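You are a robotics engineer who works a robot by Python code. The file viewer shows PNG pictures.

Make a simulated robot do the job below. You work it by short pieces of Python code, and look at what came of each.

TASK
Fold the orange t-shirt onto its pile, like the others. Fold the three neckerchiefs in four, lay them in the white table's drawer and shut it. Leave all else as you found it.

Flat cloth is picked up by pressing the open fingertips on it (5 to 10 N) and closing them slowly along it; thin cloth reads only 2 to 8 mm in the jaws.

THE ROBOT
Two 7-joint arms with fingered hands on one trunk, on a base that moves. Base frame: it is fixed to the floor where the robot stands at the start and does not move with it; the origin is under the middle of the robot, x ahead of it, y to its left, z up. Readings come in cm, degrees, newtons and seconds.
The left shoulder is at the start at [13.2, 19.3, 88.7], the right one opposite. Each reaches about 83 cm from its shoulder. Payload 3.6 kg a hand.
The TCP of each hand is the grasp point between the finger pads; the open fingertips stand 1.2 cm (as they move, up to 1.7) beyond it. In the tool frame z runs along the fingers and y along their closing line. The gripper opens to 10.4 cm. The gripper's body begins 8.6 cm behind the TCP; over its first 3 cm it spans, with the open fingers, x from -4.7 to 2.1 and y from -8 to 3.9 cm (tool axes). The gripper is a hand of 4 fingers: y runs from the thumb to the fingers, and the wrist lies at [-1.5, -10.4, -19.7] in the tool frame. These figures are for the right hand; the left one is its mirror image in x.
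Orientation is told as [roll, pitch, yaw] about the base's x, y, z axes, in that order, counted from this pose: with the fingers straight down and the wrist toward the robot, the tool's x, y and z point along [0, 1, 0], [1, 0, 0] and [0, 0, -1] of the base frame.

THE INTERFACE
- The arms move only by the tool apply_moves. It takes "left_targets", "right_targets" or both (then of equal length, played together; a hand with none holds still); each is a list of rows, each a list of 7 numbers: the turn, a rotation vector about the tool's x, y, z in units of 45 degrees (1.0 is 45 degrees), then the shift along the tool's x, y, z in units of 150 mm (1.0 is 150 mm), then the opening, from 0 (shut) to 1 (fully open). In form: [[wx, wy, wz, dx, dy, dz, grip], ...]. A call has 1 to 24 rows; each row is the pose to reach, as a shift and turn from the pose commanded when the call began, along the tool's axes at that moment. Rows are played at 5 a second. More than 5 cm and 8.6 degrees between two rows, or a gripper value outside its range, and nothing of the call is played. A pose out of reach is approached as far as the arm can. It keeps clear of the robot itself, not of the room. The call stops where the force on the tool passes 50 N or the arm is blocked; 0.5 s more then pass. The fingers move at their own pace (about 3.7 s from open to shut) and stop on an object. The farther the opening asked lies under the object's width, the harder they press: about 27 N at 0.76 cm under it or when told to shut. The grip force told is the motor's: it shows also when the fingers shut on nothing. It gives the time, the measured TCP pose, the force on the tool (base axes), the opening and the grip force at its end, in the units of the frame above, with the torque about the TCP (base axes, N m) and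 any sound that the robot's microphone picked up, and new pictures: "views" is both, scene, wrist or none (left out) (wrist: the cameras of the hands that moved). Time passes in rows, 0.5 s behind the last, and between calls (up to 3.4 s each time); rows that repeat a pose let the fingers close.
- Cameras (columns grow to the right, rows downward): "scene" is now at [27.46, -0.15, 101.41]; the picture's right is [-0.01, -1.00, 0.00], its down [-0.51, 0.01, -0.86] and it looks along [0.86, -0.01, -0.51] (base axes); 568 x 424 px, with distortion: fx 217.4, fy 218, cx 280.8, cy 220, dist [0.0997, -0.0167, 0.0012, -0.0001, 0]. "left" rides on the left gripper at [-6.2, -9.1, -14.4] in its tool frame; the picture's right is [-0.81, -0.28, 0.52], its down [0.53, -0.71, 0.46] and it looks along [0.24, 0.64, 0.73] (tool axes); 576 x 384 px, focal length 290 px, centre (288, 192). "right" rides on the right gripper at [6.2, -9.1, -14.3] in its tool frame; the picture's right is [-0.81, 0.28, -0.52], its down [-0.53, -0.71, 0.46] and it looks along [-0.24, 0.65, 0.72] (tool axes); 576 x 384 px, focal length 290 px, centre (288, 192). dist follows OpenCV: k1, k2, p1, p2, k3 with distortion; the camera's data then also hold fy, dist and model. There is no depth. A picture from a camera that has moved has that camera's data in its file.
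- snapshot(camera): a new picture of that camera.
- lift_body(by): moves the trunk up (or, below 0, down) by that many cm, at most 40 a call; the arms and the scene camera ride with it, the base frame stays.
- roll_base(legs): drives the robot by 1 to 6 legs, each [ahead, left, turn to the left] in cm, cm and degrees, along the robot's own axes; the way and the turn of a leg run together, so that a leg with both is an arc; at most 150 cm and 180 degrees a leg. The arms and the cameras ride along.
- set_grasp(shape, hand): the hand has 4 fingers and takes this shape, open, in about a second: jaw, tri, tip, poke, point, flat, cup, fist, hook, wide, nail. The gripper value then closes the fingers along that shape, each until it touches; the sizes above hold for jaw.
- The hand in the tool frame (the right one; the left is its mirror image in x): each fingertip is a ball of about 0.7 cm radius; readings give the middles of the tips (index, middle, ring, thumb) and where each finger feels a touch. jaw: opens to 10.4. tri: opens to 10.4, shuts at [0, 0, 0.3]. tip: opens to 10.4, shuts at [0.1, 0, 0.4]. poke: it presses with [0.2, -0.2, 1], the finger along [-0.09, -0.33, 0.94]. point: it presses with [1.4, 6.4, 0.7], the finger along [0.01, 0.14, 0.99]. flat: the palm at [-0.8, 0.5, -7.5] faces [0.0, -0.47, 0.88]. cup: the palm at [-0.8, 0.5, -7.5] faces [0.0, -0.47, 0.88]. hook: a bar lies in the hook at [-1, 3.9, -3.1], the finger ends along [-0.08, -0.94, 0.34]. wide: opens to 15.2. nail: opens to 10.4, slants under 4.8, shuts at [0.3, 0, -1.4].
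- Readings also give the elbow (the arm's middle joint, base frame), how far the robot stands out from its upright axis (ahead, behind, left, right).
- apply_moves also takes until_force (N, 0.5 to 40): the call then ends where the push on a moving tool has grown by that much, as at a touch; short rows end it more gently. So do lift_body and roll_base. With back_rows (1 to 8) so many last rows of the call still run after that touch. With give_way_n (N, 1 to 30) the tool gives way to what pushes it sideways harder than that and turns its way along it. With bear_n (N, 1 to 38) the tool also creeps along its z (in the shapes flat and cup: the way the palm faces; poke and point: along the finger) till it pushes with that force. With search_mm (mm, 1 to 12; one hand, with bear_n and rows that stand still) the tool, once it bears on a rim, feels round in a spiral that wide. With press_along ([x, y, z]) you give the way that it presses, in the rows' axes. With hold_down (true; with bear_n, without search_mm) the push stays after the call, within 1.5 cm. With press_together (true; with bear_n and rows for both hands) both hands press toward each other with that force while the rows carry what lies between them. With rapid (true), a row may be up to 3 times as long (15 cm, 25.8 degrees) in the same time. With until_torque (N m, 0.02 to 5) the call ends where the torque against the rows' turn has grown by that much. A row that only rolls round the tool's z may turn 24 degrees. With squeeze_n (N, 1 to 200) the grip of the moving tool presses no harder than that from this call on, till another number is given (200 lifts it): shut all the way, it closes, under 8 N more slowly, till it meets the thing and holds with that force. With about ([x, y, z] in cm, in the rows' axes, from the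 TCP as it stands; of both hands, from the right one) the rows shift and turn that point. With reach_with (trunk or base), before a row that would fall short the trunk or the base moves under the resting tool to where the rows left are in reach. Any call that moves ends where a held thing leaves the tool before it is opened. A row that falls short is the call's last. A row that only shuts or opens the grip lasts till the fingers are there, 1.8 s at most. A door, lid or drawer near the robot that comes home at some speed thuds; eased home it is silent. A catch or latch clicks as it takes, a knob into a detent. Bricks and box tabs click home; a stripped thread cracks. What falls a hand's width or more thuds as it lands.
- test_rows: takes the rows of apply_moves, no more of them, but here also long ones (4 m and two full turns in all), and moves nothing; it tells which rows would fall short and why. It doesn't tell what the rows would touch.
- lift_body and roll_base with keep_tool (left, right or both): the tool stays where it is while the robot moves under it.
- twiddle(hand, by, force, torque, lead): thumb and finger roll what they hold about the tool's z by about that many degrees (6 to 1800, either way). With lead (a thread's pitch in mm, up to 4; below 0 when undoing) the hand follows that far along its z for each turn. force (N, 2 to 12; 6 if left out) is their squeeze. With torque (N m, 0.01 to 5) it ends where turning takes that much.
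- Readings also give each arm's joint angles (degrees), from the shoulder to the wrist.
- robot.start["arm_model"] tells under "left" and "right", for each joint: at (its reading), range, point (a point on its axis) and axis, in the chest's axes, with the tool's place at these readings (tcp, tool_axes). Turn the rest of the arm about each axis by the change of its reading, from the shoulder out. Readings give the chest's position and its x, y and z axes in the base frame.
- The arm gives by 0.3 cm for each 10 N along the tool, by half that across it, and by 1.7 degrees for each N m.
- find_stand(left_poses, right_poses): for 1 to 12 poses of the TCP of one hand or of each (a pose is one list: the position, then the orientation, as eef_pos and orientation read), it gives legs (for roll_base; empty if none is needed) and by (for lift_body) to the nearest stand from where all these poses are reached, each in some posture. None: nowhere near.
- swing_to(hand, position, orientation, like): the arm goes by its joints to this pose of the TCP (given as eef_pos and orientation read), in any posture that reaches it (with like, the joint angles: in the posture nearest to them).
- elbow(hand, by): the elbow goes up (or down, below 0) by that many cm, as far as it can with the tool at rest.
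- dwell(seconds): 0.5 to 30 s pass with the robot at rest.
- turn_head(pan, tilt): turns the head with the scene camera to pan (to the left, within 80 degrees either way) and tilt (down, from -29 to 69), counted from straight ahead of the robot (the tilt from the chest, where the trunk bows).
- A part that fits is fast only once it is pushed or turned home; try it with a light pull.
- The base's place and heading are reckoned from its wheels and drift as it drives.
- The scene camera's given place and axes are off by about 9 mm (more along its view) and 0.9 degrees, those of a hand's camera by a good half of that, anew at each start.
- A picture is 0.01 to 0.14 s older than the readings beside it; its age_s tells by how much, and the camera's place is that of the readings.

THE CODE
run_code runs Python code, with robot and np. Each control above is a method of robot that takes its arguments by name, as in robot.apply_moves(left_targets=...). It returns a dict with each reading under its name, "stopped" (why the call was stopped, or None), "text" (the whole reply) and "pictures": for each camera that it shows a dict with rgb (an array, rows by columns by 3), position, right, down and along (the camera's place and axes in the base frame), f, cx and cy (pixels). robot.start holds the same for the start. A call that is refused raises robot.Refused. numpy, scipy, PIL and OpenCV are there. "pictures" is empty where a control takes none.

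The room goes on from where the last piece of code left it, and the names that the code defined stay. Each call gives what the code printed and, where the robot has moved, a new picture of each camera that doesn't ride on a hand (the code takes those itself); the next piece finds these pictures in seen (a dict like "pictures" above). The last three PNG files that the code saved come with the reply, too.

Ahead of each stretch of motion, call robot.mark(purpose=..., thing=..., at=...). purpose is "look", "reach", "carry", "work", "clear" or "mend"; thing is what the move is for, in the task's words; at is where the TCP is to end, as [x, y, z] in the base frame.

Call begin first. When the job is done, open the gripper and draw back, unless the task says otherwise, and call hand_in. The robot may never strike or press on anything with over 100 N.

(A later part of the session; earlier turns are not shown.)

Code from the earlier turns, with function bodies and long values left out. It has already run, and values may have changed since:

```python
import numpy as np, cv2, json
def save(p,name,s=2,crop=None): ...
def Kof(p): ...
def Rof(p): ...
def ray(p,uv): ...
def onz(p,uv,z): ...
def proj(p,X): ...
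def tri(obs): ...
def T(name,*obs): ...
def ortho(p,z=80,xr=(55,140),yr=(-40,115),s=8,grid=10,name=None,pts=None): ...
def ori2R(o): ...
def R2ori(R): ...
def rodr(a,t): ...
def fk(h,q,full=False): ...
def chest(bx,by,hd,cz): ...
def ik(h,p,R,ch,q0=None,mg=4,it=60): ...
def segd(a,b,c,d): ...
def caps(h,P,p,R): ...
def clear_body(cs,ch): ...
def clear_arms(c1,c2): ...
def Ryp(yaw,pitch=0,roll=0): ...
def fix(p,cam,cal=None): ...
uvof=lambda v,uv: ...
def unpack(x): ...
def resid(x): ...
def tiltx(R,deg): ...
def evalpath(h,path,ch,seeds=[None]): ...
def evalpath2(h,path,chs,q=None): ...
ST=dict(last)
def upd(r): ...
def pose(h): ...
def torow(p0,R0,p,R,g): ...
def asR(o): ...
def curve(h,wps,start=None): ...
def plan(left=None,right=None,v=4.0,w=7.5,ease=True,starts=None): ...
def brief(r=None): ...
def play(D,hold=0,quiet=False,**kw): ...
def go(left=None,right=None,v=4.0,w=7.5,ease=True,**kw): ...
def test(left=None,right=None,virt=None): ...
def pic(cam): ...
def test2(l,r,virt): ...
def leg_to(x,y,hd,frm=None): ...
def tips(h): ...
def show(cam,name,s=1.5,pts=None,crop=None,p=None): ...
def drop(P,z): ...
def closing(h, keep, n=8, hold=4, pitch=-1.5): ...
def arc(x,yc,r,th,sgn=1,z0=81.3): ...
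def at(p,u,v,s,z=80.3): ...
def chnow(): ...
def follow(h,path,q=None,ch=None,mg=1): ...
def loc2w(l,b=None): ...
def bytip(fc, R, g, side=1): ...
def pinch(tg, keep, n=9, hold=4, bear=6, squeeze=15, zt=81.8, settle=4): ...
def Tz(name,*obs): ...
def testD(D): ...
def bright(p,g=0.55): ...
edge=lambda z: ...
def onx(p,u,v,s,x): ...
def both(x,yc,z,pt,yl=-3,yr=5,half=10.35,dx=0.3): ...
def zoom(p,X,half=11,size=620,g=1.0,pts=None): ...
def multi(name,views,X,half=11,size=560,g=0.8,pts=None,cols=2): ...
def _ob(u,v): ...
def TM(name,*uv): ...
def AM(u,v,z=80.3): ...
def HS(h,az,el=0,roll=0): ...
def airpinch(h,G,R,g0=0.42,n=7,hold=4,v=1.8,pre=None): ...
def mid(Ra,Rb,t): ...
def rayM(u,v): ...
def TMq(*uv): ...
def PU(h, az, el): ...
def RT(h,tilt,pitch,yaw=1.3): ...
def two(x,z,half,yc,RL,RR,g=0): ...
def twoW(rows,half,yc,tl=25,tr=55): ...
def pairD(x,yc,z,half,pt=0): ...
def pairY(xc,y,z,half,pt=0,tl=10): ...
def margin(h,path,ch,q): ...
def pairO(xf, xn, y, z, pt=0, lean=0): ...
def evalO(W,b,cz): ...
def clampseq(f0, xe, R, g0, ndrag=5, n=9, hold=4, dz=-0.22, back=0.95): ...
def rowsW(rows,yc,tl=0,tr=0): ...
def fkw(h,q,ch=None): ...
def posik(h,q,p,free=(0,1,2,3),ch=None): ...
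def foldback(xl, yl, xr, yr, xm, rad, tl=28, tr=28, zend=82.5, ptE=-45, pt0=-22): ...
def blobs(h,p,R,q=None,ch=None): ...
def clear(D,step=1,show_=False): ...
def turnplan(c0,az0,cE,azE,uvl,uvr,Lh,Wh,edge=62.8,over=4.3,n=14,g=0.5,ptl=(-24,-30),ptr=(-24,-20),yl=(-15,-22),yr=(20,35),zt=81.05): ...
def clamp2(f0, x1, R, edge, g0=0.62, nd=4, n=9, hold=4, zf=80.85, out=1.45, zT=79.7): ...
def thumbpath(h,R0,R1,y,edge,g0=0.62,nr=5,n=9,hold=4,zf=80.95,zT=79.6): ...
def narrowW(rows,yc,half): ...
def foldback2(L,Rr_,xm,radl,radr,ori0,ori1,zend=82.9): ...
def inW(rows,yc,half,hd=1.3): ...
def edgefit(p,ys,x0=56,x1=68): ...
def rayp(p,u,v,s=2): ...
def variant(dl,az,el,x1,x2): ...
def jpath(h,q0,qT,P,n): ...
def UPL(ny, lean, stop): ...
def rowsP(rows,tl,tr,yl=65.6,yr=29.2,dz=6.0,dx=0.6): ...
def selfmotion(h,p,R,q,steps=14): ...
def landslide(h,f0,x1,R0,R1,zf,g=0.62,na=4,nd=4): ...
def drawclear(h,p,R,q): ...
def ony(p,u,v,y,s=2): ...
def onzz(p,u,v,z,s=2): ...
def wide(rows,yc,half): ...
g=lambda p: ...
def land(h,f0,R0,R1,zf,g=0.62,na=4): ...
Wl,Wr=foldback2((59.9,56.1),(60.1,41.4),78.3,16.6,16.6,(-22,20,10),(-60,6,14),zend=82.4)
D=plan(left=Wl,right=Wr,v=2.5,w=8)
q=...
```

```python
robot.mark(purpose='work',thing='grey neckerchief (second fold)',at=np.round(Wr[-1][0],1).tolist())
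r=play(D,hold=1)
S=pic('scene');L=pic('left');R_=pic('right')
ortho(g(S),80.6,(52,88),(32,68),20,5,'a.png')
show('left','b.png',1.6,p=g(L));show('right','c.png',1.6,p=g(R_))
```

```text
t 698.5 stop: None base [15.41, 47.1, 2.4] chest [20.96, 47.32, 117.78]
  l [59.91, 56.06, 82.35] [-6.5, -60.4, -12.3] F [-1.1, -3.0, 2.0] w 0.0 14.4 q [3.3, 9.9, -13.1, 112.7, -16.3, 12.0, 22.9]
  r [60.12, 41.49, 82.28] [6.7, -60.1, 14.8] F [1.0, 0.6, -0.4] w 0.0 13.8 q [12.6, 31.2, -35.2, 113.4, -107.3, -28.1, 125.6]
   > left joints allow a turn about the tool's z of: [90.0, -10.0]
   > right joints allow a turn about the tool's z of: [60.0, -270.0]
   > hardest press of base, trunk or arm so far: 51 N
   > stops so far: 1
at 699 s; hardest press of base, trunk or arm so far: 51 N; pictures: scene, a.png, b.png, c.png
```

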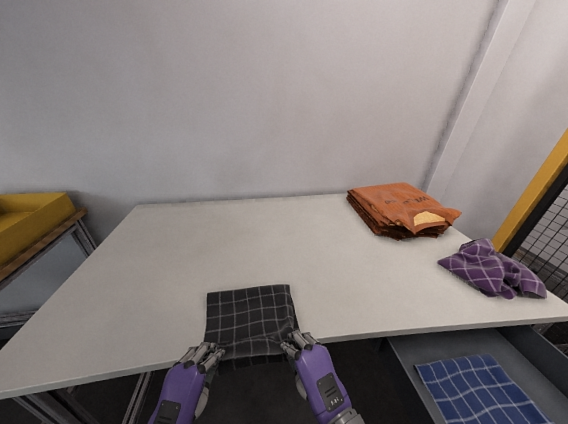

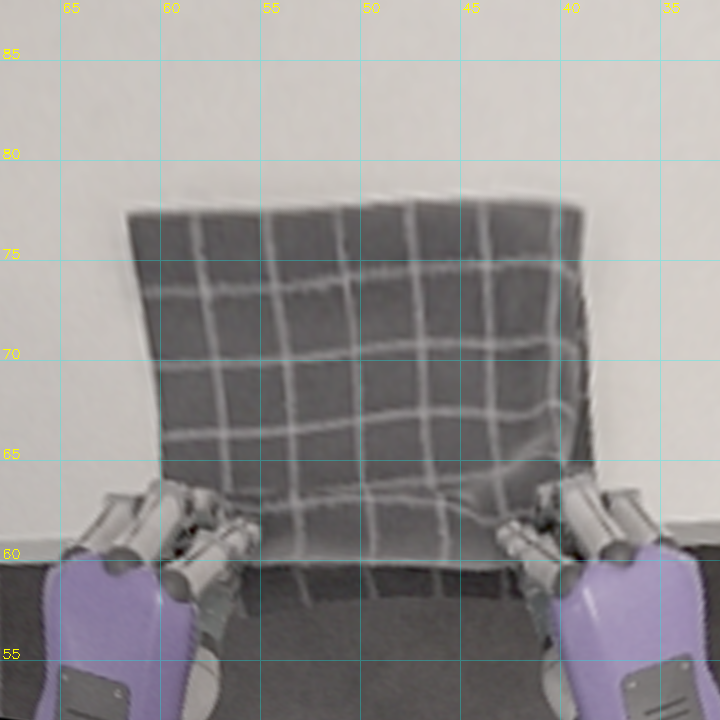

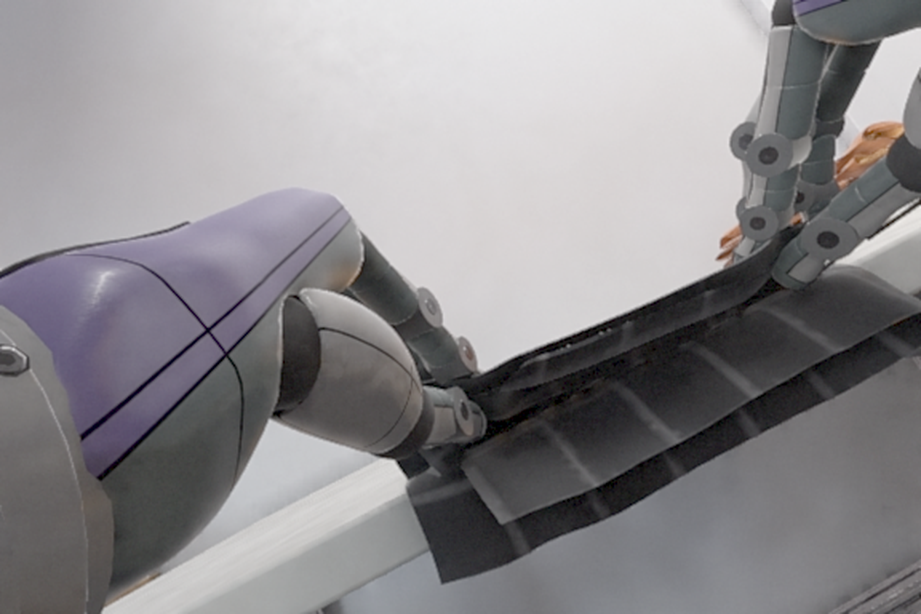

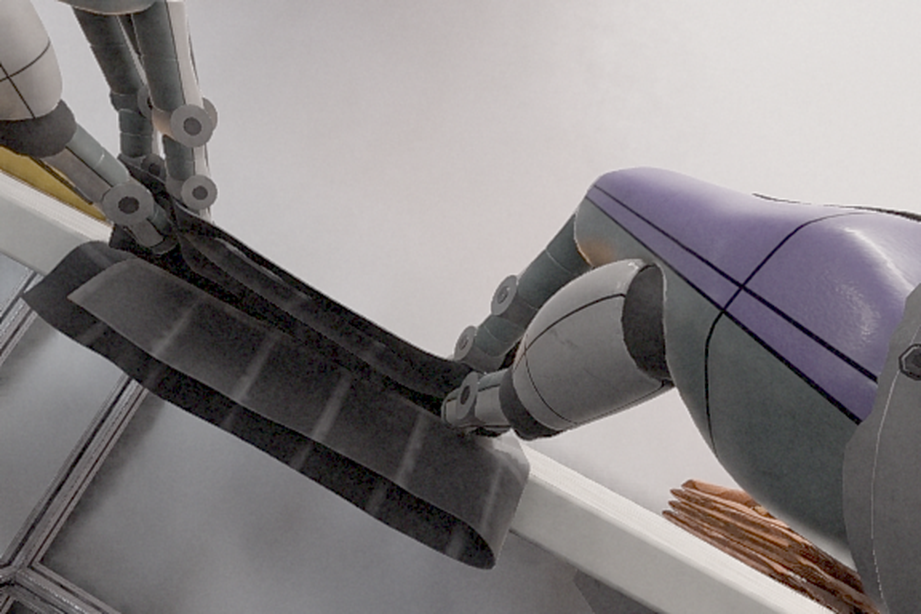

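```python
T('long corner',(L,441,583,1.6),(R_,22,295,1.6));T('short corner',(L,503,523,1.6),(R_,68,298,1.6))
T('line2 short hem',(L,593,487,1.6),(R_,155,357,1.6))
T('line2 long hem',(L,604,514,1.6),(R_,147,381,1.6))
print(ony(R_,490,568,39.5,1.6),tips('left').round(1),tips('right').round(1))
multi('a.png',[g(L),g(R_)],[60.3,49,80],half=9,size=760,g=0.8)
```

```text
long corner [60.12 59.47 76.99] [0.23 0.23]
short corner [58.72 56.43 78.08] [0.14 0.14]
line2 short hem [59.85 52.96 77.49] [0.15 0.15]
line2 long hem [60.29 53.01 76.42] [0.21 0.21]
[52.2 39.5 78.7] [[60.3 55.2 82.5]
 [61.  56.9 82.4]
 [60.8 58.6 82.1]
 [60.  56.1 81.6]] [[60.4 42.3 82.4]
 [61.1 40.7 82.4]
 [60.9 38.9 82. ]
 [60.1 41.5 81.3]]
at 699 s; hardest press of base, trunk or arm so far: 51 N; pictures: a.png
```

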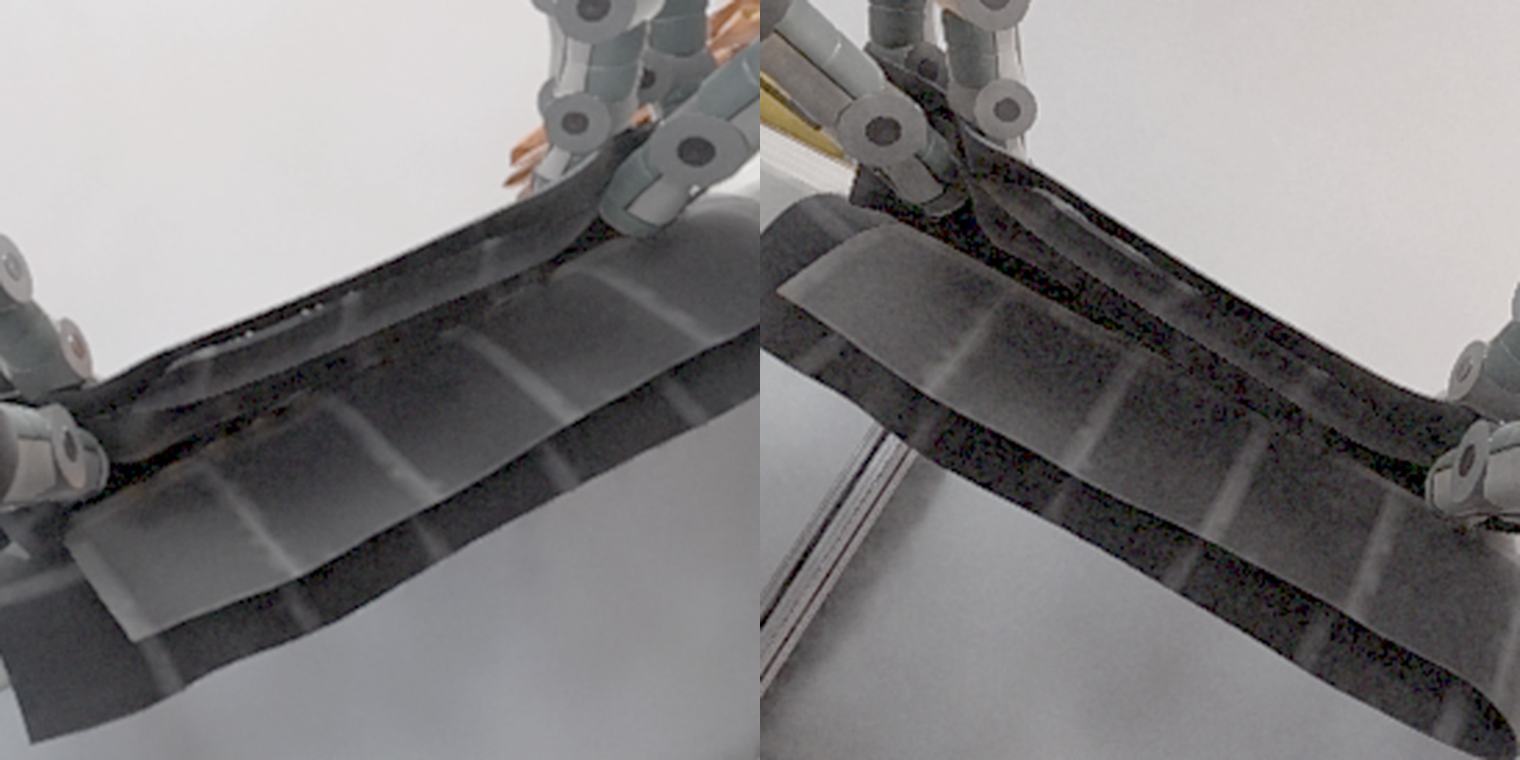

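```python
RcL4=RT('left',0,-62,-18);RcR4=RT('right',0,-62,15);RdL4=RT('left',0,-80,-17);RdR4=RT('right',0,-80,13)
D={}
for h,R1,dy in(('left',RcL4,-0.6),('right',RcR4,0.0)):
    p,R0=pose(h);F=p+R0@np.array([0,.72,.4]);seq=[]
    for i in range(12):
        t=(i+1)/12;gg=0.62*t;Rm=mid(R0,R1,t)
        f=F+np.array([-1.0*min(1,t*2.5),dy*max(0,2*t-1),-0.3*np.sin(np.pi*t)+0.2*t])
        seq.append((bytip(f,Rm,gg),Rm,gg))
    D[h]=seq
q=np.array(ST['right_joint angles'])
for x in D['right']+[(bytip([61.6,41.3,73.2],RdR4,0.62,-1),RdR4,.62)]:
    c,q,P=drawclear('right',x[0],x[1],q);print(c,end=' ')
print([float(x[0]) for x in clear(D,3)])
if testD(D):
    robot.mark(purpose='reach',thing='grey neckerchief (folded, all four layers)',at=np.round(D['right'][-1][0],1).tolist())
    r=play(D)
    S=pic('scene');L=pic('left');R_=pic('right')
    ortho(g(S),80.6,(52,88),(32,68),20,5,'a.png')
    show('left','b.png',1.6,p=g(L));show('right','c.png',1.6,p=g(R_));print(tips('left').round(1),tips('right').round(1))
```

```text
5.3 5.3 5.4 5.5 5.6 5.6 5.6 5.7 5.8 5.8 5.9 6.0 3.1 [8.3, 8.1, 7.7, 7.2]
['every row is in reach']
t 701.8 stop: None base [15.41, 47.1, 2.4] chest [20.95, 47.32, 117.78]
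  l [57.46, 55.99, 79.67] [0.4, -61.9, -18.3] F [-1.3, -1.0, 2.3] w 6.27 0.1 q [-0.4, 7.4, -11.5, 108.1, -18.0, 21.3, 18.6]
  r [57.67, 41.07, 79.64] [-0.8, -62.0, 15.6] F [1.1, -1.2, -0.9] w 6.43 0.1 q [9.8, 28.8, -38.9, 108.7, -115.0, -38.7, 125.3]
   > left joints allow a turn about the tool's z of: [80.0, -10.0]
   > right joints allow a turn about the tool's z of: [60.0, -260.0]
   > hardest press of base, trunk or arm so far: 51 N
   > stops so far: 1
[[59.4 54.7 82.9]
 [59.8 56.3 82.9]
 [60.1 58.  83.2]
 [55.9 56.5 76. ]] [[59.6 42.2 82.9]
 [60.1 40.6 82.9]
 [60.1 39.  83.2]
 [56.2 40.7 76. ]]
at 702 s; hardest press of base, trunk or arm so far: 51 N; pictures: scene, a.png, b.png, c.png
```

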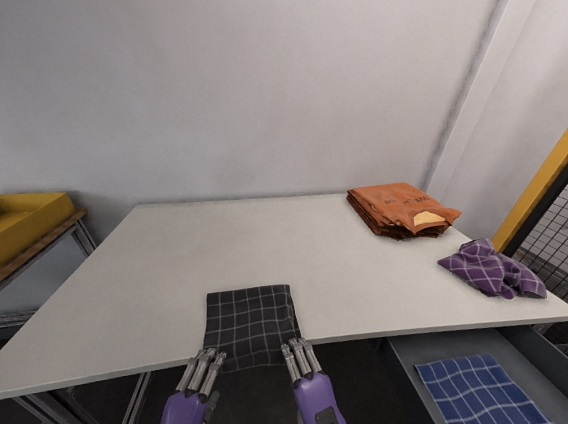

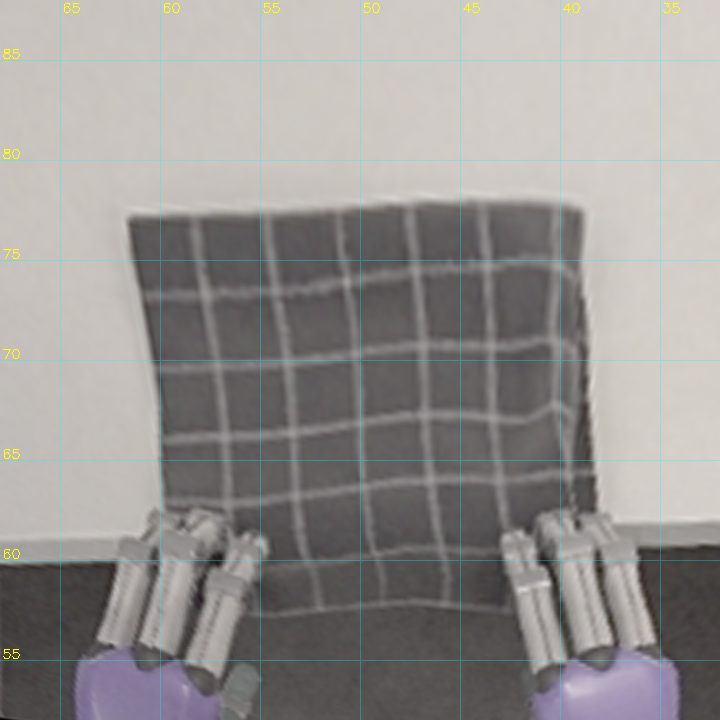

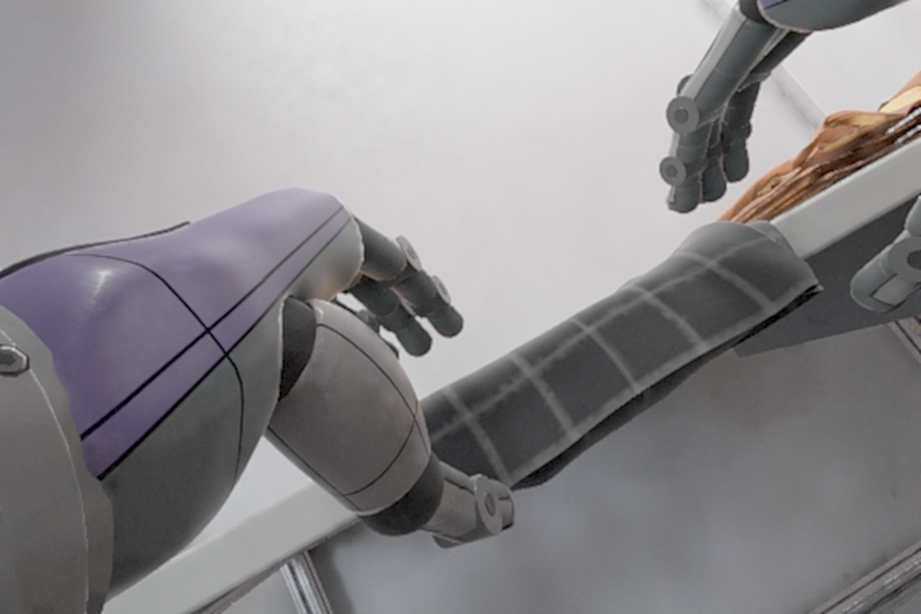

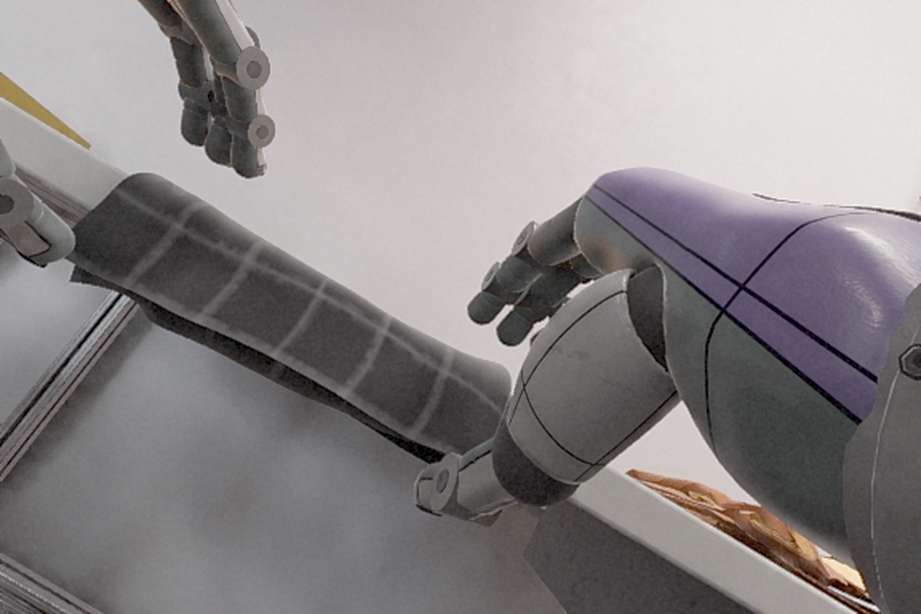

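```python
eL,eR=61.6,61.95;yL,yR=55.5,41.2
R1L=mid(RcL4,RdL4,.7);R1R=mid(RcR4,RdR4,.7)
def land2(h,f0,R0,R1,zf,g=0.62):
    p,R_=pose(h);F=p+R_@np.array([0,g*5.2+.72,.4]);seq=[];f=np.array([*f0,zf])
    for tx,dz,tr in((0.15,1.3,0.4),(0.5,1.0,0.75),(0.9,0.6,0.95),(1,0,1)):
        Rm=mid(R0,R1,tr);P=F+(f-F)*tx;P[2]=zf+dz;seq.append((bytip(P,Rm,g),Rm,g))
    return seq
D={'left':land2('left',(eL+0.9,yL-0.4),RcL4,R1L,81.0),'right':land2('right',(eR+0.9,yR+0.3),RcR4,R1R,81.15)}
def thumbpath2(start,R1,y,edge,g0=0.62,nr=2,n=9,hold=4,zf=80.95,zT=79.6):
    p,R0=start[:2];F=p+R0@np.array([0,(g0*5.2+.72),.4]);seq=[]
    T1=np.array([edge-0.35,y,0]);yv=R1[:,1];F1=T1+yv*(g0*10.4+1.44);F1[2]=zf;T1=F1-yv*(g0*10.4+1.44)
    for i in range(nr):
        t=(i+1)/nr;Rm=mid(R0,R1,t);seq.append((bytip(F+(F1-F)*t,Rm,g0),Rm,g0))
    for i in range(n+hold):
        t=min(1,(i+1)/n);g=g0*(1-t)
        z=T1[2]+(zT-T1[2])*t+0.35*np.sin(np.pi*t)
        x=np.interp(z,[74,75.6,76.5,77.5,78.6,79.6],edge-np.array([0.35,0.45,0.75,0.9,1.1,1.35]))
        seq.append((bytip([x,y,z],R1,g,-1),R1,g))
    return seq
D['left']+=thumbpath2(D['left'][-1],RdL4,yL,eL,zf=80.95);D['right']+=thumbpath2(D['right'][-1],RdR4,yR,eR,zf=81.1)
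print(np.array([(p+R@[0,-(gg*5.2+.72),.3]) for p,R,gg in D['left']]).round(1).tolist())
q=np.array(ST['right_joint angles'])
for x in D['right']:
    c,q,P=drawclear('right',x[0],x[1],q);print(c,end=' ')
print([float(x[0]) for x in clear(D,3)])
if testD(D):
    robot.mark(purpose='reach',thing='grey neckerchief (folded, all four layers)',at=np.round(D['right'][-1][0],1).tolist())
    r=play(D,squeeze_n=15)
    S=pic('scene');L=pic('left');R_=pic('right')
    ortho(g(S),80.6,(52,88),(32,68),20,5,'a.png')
    show('left','b.png',1.6,p=g(L));show('right','c.png',1.6,p=g(R_));print(tips('left').round(1),tips('right').round(1))
```

```text
[[57.0, 56.2, 75.1], [58.5, 56.0, 74.6], [60.0, 55.8, 74.0], [60.4, 55.8, 73.4], [60.8, 55.6, 73.3], [61.2, 55.5, 73.2], [61.2, 55.5, 74.0], [61.2, 55.5, 74.8], [61.1, 55.5, 75.6], [60.9, 55.5, 76.4], [60.8, 55.5, 77.1], [60.7, 55.5, 77.8], [60.5, 55.5, 78.4], [60.4, 55.5, 79.0], [60.2, 55.5, 79.6], [60.2, 55.5, 79.6], [60.2, 55.5, 79.6], [60.2, 55.5, 79.6], [60.2, 55.5, 79.6]]
4.8 3.9 3.2 3.0 2.9 3.0 3.0 3.0 3.0 3.0 3.1 3.1 3.2 3.3 3.3 3.3 3.3 3.3 3.3 [6.5, 5.5, 4.7, 4.8, 4.9, 4.9, 4.9]
['every row is in reach']
t 706.0 stop: None base [15.41, 47.1, 2.4] chest [20.91, 47.32, 117.79]
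  l [60.1, 55.54, 80.54] [0.9, -80.0, -18.1] F [-1.4, -2.2, 6.2] w 0.0 15.4 q [9.7, 4.1, -12.0, 88.6, -8.3, 47.8, 8.7]
  r [60.35, 41.11, 80.49] [-0.3, -80.3, 13.1] F [0.8, -1.4, 2.0] w 0.0 15.2 q [22.0, 25.7, -47.6, 89.1, -130.7, -61.6, 142.8]
   > left_mean force: [-1.29, -1.98, 4.34]
   > right_mean force: [0.7, -1.3, 0.81]
   > left joints allow a turn about the tool's z of: [100.0, -10.0]
   > right joints allow a turn about the tool's z of: [90.0, -140.0]
   > hardest press of base, trunk or arm so far: 51 N
   > stops so far: 1
[[60.3 54.9 80.7]
 [61.  56.4 80.8]
 [61.2 58.1 80.8]
 [60.4 55.6 79.3]] [[60.8 41.8 80.9]
 [61.2 40.2 81. ]
 [61.  38.4 80.5]
 [60.6 41.2 79.5]]
at 706 s; hardest press of base, trunk or arm so far: 51 N; pictures: scene, a.png, b.png, c.png
```

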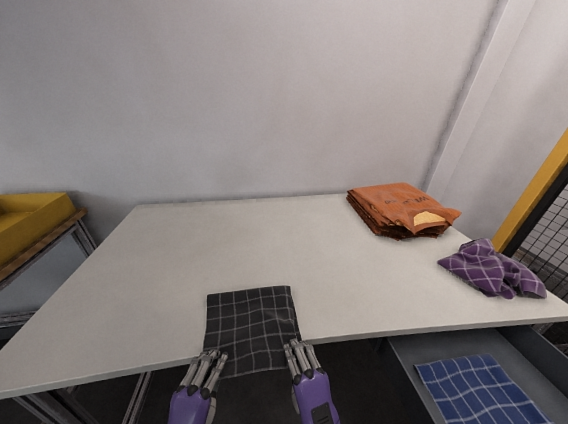

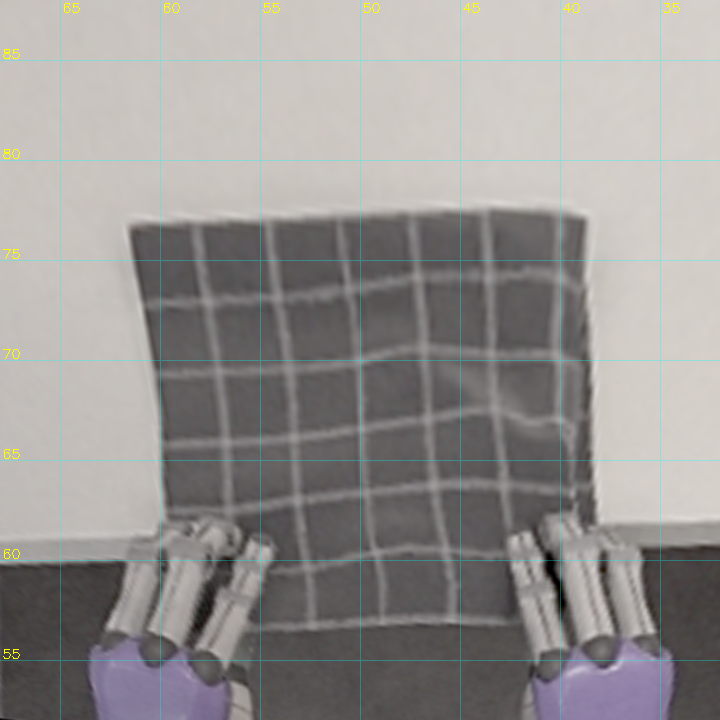

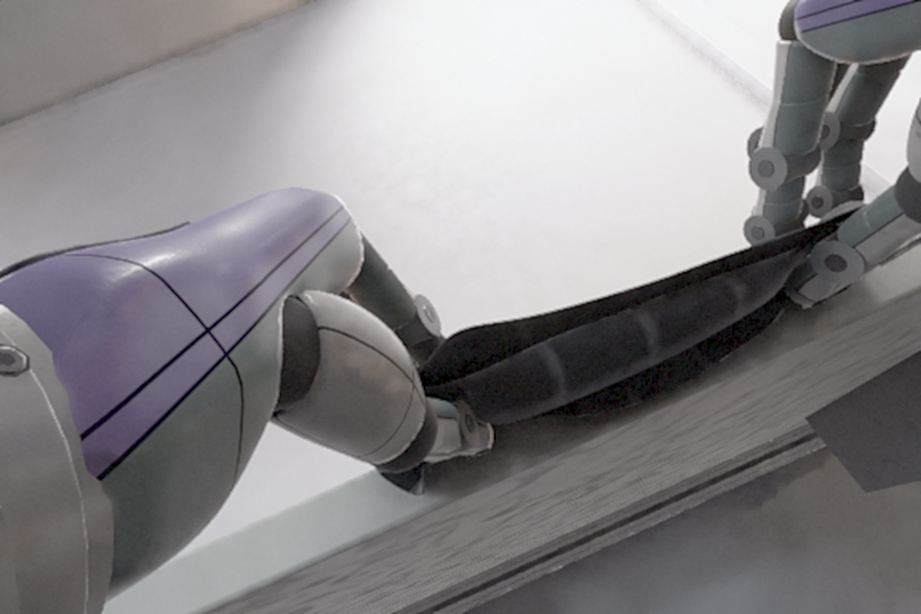

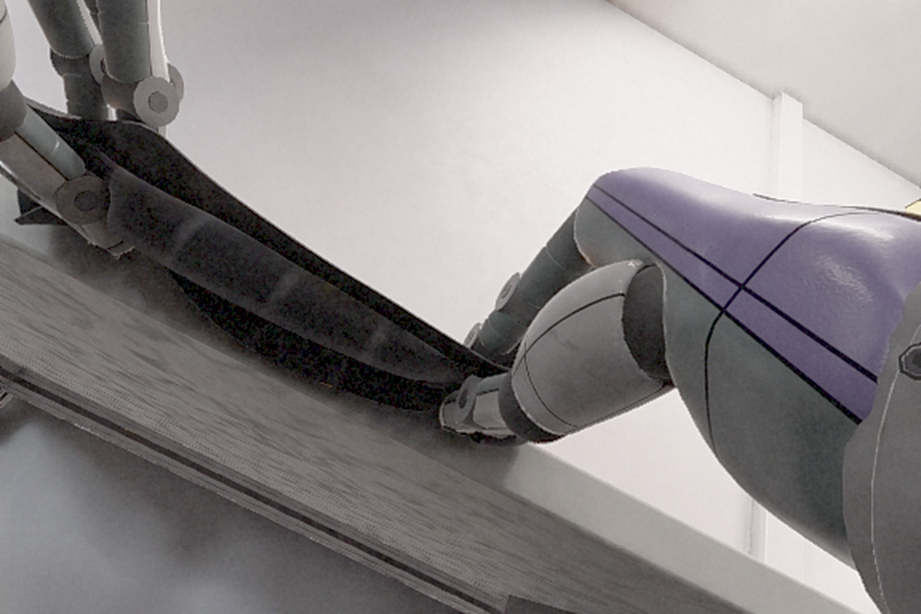

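```python
Wl,Wr=inW([(60.3,82.4,-78,1,16),(63,91,-66,5,16),(63,99,-53,8,14)],47.95,7.25)
D=plan(Wl,Wr,v=2.4)
print([float(x[0]) for x in clear(D,2)])
q=np.array(ST['right_joint angles'])
for x in D['right']:
    c,q,P=drawclear('right',x[0],x[1],q);print(c,end=' ')
if testD(D):
    robot.mark(purpose='carry',thing='grey neckerchief',at=np.round(Wr[-1][0],1).tolist())
    r=play(D)
    S=pic('scene');L=pic('left');R_=pic('right')
    show('scene','a.png',4,p=g(S),crop=(140,220,380,424))
    show('left','b.png',1.6,p=g(L));show('right','c.png',1.6,p=g(R_))
```

```text
[5.8, 7.5, 8.8, 9.2, 9.3]
2.8 3.1 4.2 5.4 6.7 7.9 9.5 10.4 10.5 ['every row is in reach']
t 708.7 stop: None base [15.41, 47.1, 2.4] chest [20.94, 47.34, 117.79]
  l [62.88, 55.71, 98.9] [-8.3, -52.7, -12.4] F [-1.0, -2.1, 1.5] w 0.0 15.1 q [21.7, 19.9, -17.2, 141.5, 1.8, -38.7, 20.5]
  r [63.31, 41.16, 98.87] [8.3, -53.0, 15.3] F [1.1, -0.5, -0.9] w 0.0 15.3 q [34.6, 45.4, -36.6, 142.2, -26.1, -45.1, 66.0]
   > left joints allow a turn about the tool's z of: [70.0, -20.0]
   > right joints allow a turn about the tool's z of: [100.0, -60.0]
   > hardest press of base, trunk or arm so far: 51 N
   > stops so far: 1
at 709 s; hardest press of base, trunk or arm so far: 51 N; pictures: scene, a.png, b.png, c.png
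```

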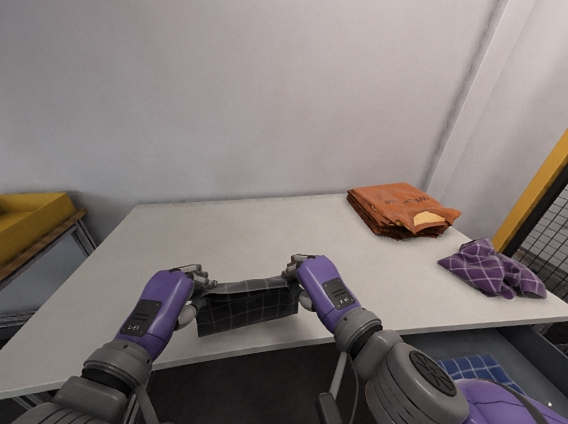

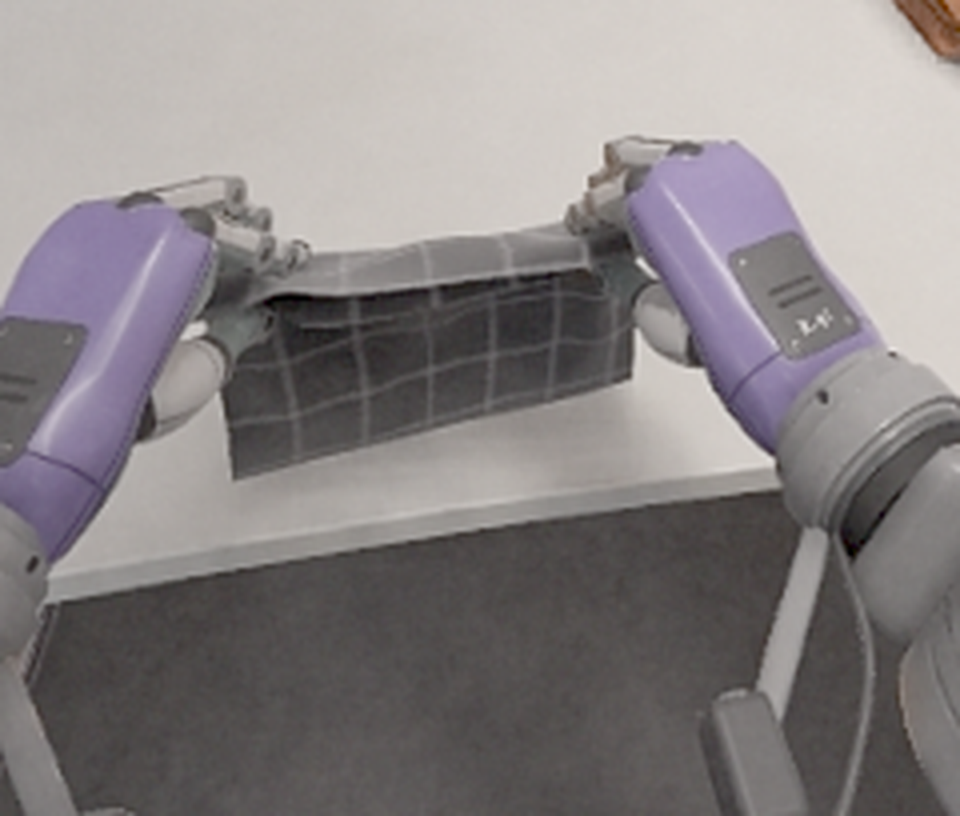

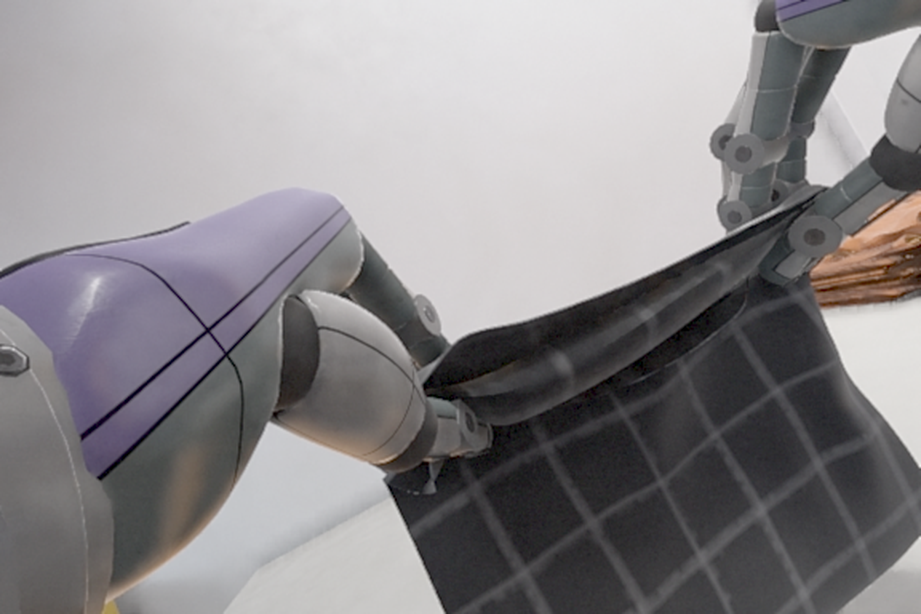

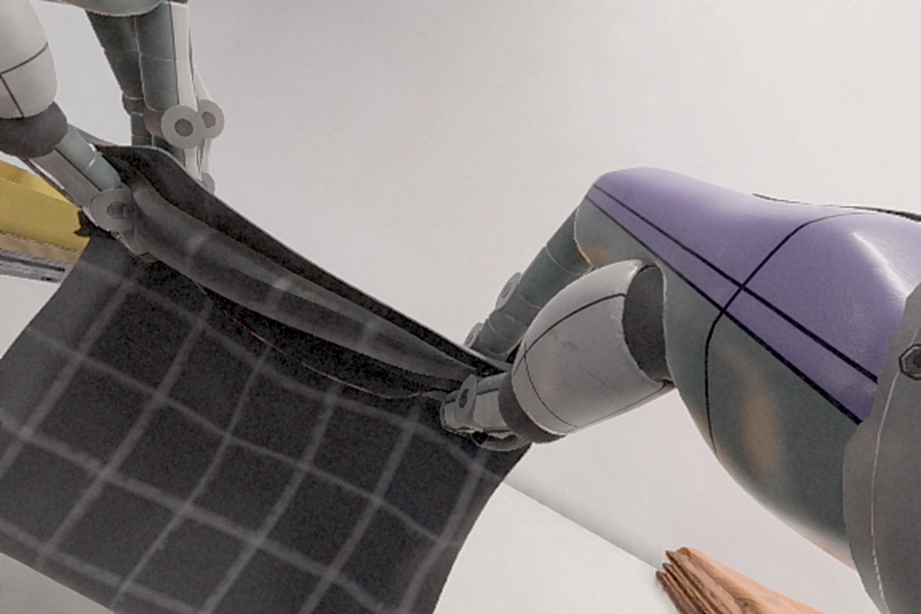

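```python
robot.mark(purpose='carry',thing='grey neckerchief',at=[45,0,99])
l1=leg_to(1,31,-2);l2=leg_to(-2,1.5,-4,frm=[1,31,-2]);print(l1,l2)
r=upd(robot.roll_base(legs=[l1,l2]));brief(r)
S=pic('scene'); L=pic('left'); R_=pic('right')
show('scene','a.png',2,p=g(S)); show('left','b.png',1.6,p=g(L)); show('right','c.png',1.6,p=g(R_))
print(edgefit(S,[25,20,15,-22,-26]))
```

```text
[-14.46966698988648, -16.053546088705886, -4.400000000000006] [-1.4520516140101032, -29.618082818414166, -2.0]
t 714.2 stop: None base [-1.92, 1.26, -4.1] chest [3.21, 0.89, 117.8]
  l [45.85, 4.44, 98.86] [-8.3, -52.8, -18.9] F [-1.1, -2.0, 1.7] w 0.0 14.9 q [21.7, 19.8, -17.2, 141.4, 1.7, -38.5, 20.5]
  r [44.6, -10.09, 98.82] [8.3, -53.0, 8.7] F [0.9, -0.4, -1.3] w 0.0 15.0 q [34.5, 45.5, -36.6, 142.1, -26.2, -45.0, 66.0]
   > hardest press of base, trunk or arm so far: 51 N
   > stops so far: 1
[(25, np.float64(63.6)), (20, None), (15, np.float64(64.65)), (-22, None), (-26, np.float64(58.2))]
at 714 s; hardest press of base, trunk or arm so far: 51 N; pictures: scene, a.png, b.png, c.png
```

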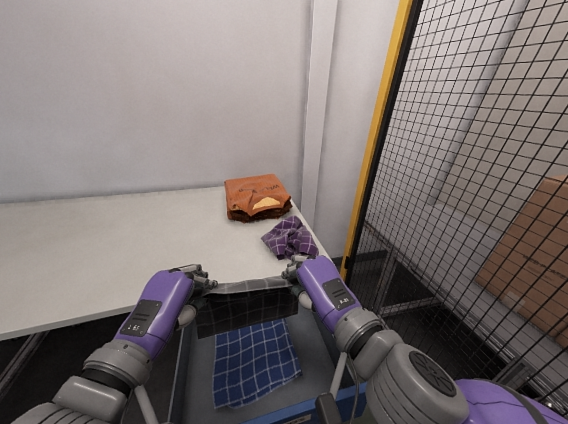

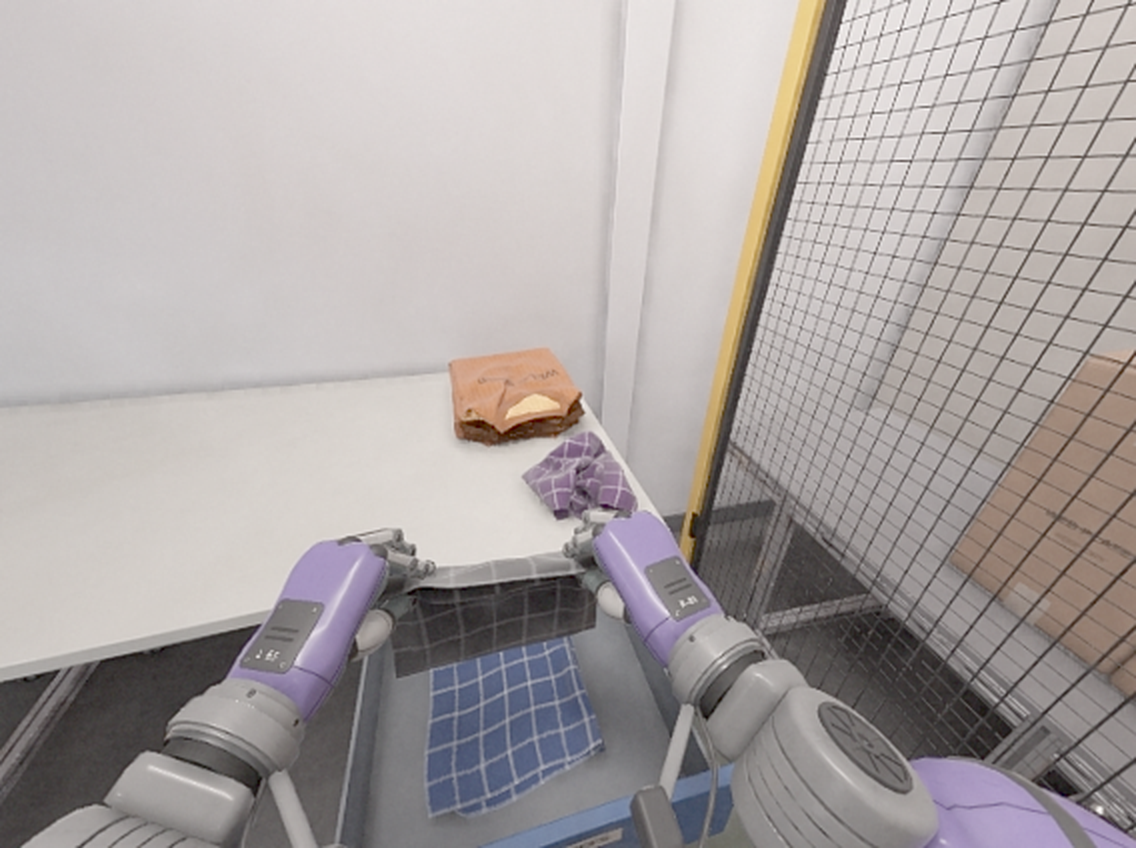

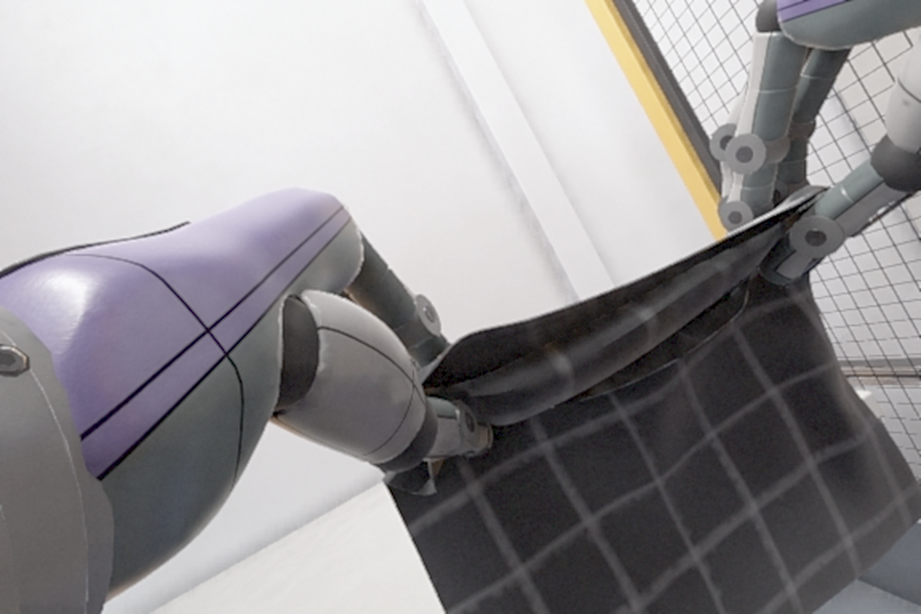

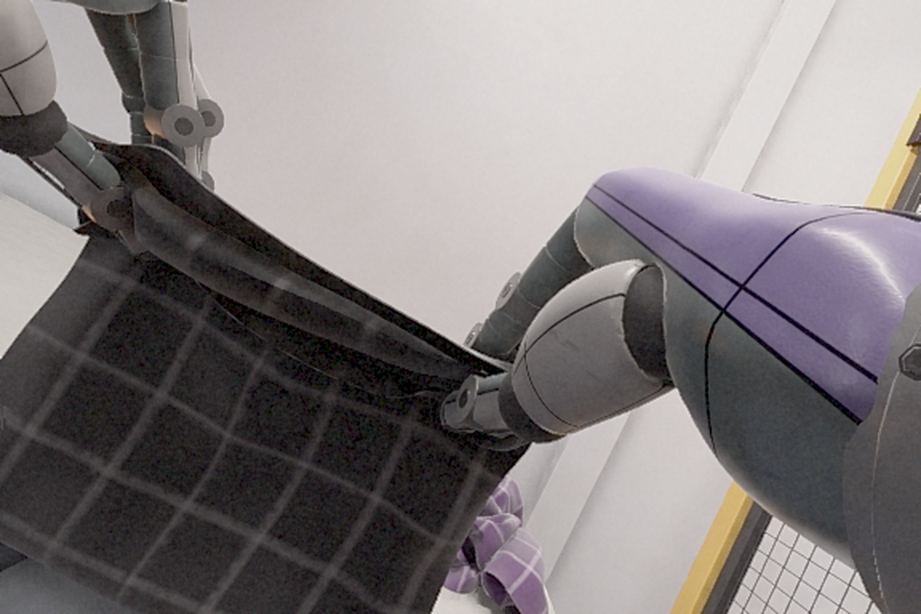

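```python
S30,L30,R30=S,L,R_
print(edgefit(S,[55,50,45,40,35,30,27]))
print('edge',at(S,10,667,2,80),at(S,250,611,2,80))
print('left wall top',at(S,362,690,2,74.5),at(S,340,830,2,74.5))
print('blue',[at(S,u,v,2,66.7).round(1) for u,v in((430,815),(604,748),(570,640),(432,670))])
ortho(g(S),77,(25,70),(-30,25),16,5,'a.png');ortho(g(S),66.7,(25,70),(-30,25),16,5,'b.png')
show('scene','c.png',5,p=g(S),crop=(160,300,400,424))
```

```text
[(55, np.float64(66.55)), (50, np.float64(61.5)), (45, np.float64(61.7)), (40, np.float64(61.8)), (35, np.float64(61.95)), (30, np.float64(62.15)), (27, np.float64(62.3))]
edge [61.23 50.77 80.  ] [62.52 28.71 80.  ]
left wall top [51.88 15.01 74.5 ] [38.78 14.66 74.5 ]
blue [array([40.8,  7.6, 66.7]), array([ 42.4, -13.5,  66.7]), array([ 57.2, -12.6,  66.7]), array([57.3,  8.1, 66.7])]
at 714 s; hardest press of base, trunk or arm so far: 51 N; pictures: a.png, b.png, c.png
```

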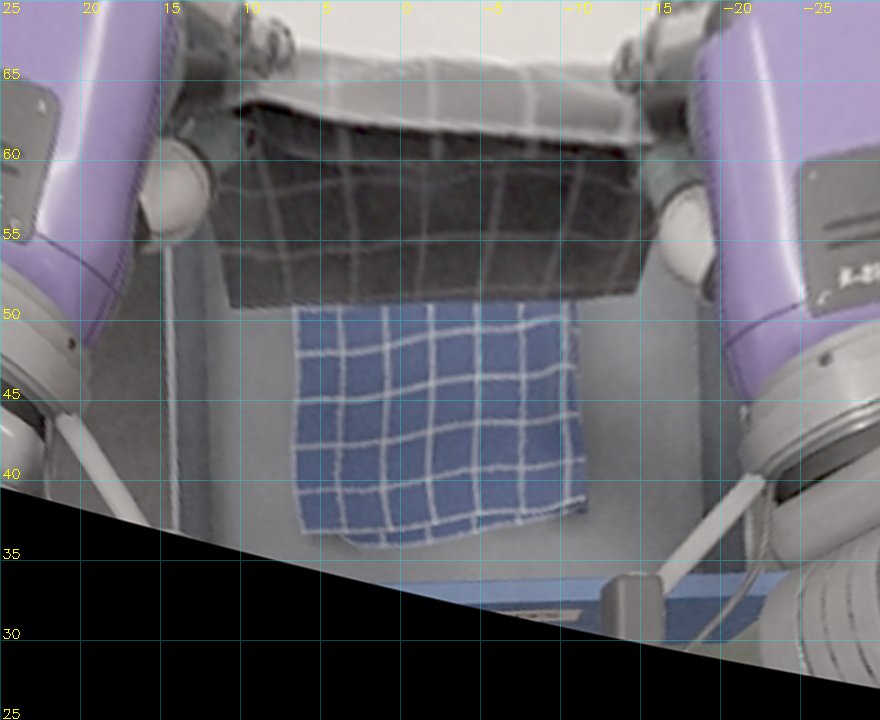

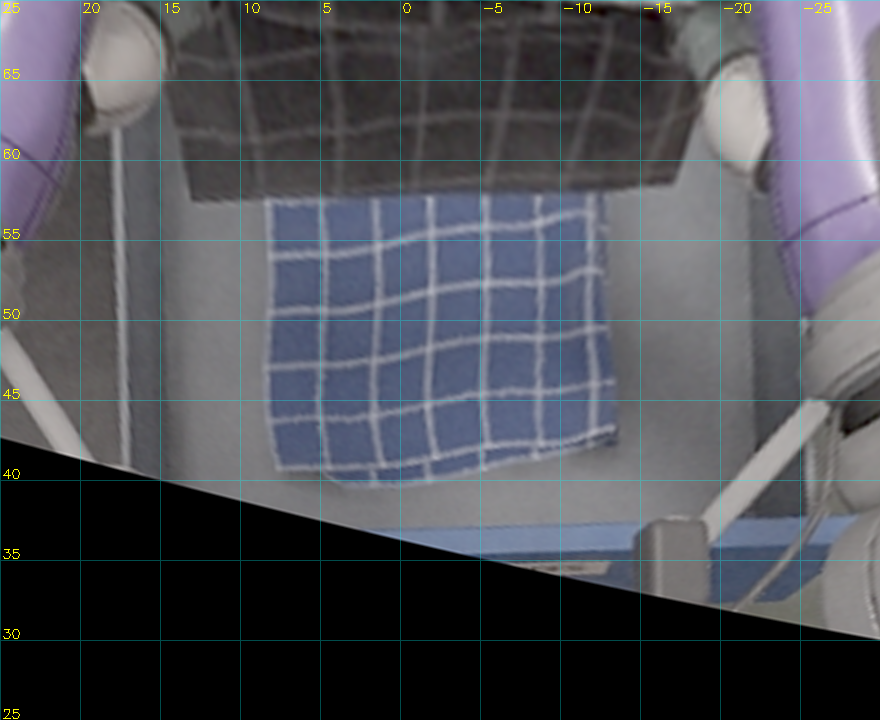

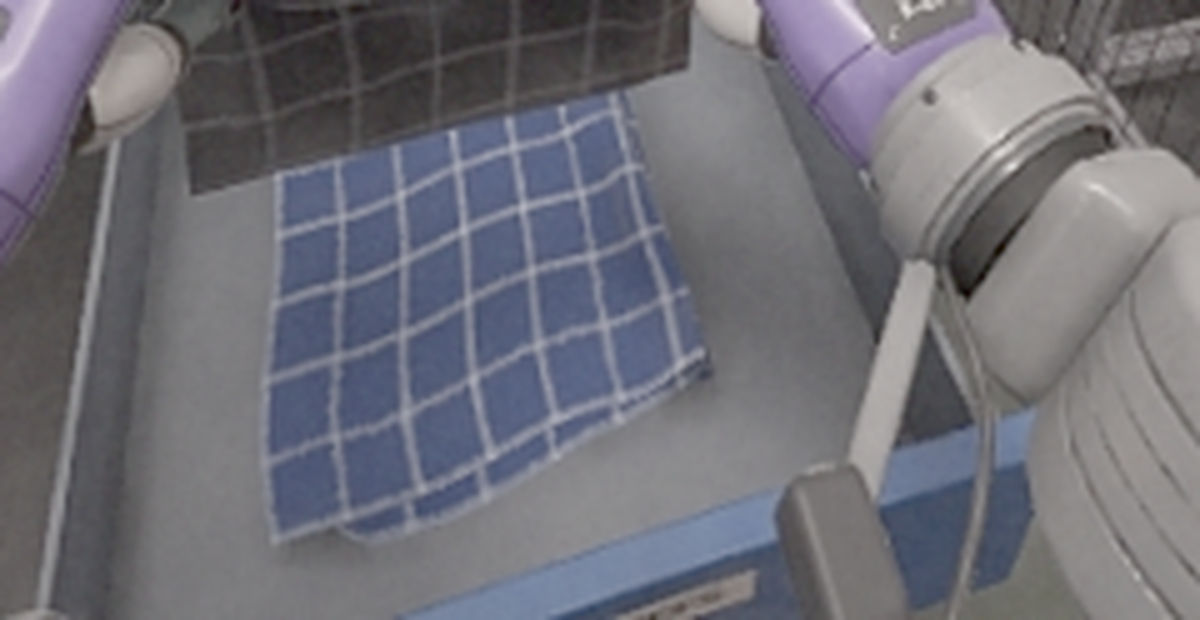

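```python
rows=[(54.5,92.5,-42,10,12),(60.2,85.2,-33,12,10),(56.0,79.8,-24,14,7),(50.0,74.0,-14,14,4),(44.4,69.1,-8,14,2)]
Wl,Wr=inW(rows,-3.5,7.25,hd=2.2)
D=plan(Wl,Wr,v=2.4);print([float(x[0]) for x in clear(D,2)])
def box(x,lo,hi): return np.linalg.norm(np.maximum(0,np.maximum(np.array(lo)-x,x-np.array(hi))))
def drawclear2(D,xin=33.8):
    for h in D:
        q=np.array(ST[h+'_joint angles']);out=[]
        for p,R,gg in D[h][::2]+D[h][-1:]:
            B,q=blobs(h,p,R,q)
            out.append([round(float(min(box(x,lo,hi)-r for x,r in B)),1) for lo,hi in(((xin-1.6,-25,62),(xin,15.8,77)),((xin,14,64),(63,15.2,74.5)),((xin,-23.5,64),(63,-22.3,74.5)),((63,-30,77),(120,60,80)))])
        print(h,out,q.round(0))
drawclear2(D); ok=testD(D)
```

```text
[9.4, 9.1, 8.9, 8.7, 8.5, 7.9, 7.2, 6.2, 5.3, 4.7]
left [[16.1, 19.1, 34.0, 23.3], [13.6, 16.6, 32.5, 19.5], [11.2, 14.3, 30.9, 15.4], [9.2, 12.2, 29.5, 11.1], [7.5, 10.5, 28.2, 6.7], [6.4, 9.4, 26.6, 2.5], [6.3, 8.4, 25.5, 2.1], [5.4, 6.7, 24.8, 5.1], [5.1, 5.4, 23.7, 8.0], [2.9, 4.0, 22.4, 11.4], [2.0, 3.7, 22.2, 12.3]] [ 19.   4. -18. 106.  -7. -51.  29.]
right [[18.6, 31.6, 21.5, 23.9], [16.8, 30.6, 19.8, 19.6], [15.4, 29.4, 18.3, 15.2], [14.2, 27.8, 16.8, 10.9], [12.8, 26.2, 14.5, 6.7], [11.1, 24.2, 12.0, 2.3], [9.5, 23.2, 10.2, 1.5], [7.9, 22.7, 8.7, 4.4], [5.6, 22.7, 6.7, 7.3], [3.2, 22.0, 5.1, 10.7], [2.4, 21.8, 4.8, 11.6]] [ 49.  41. -59. 103.   6. -41.  65.]
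['every row is in reach']
at 714 s; hardest press of base, trunk or arm so far: 51 N; pictures: scene
```

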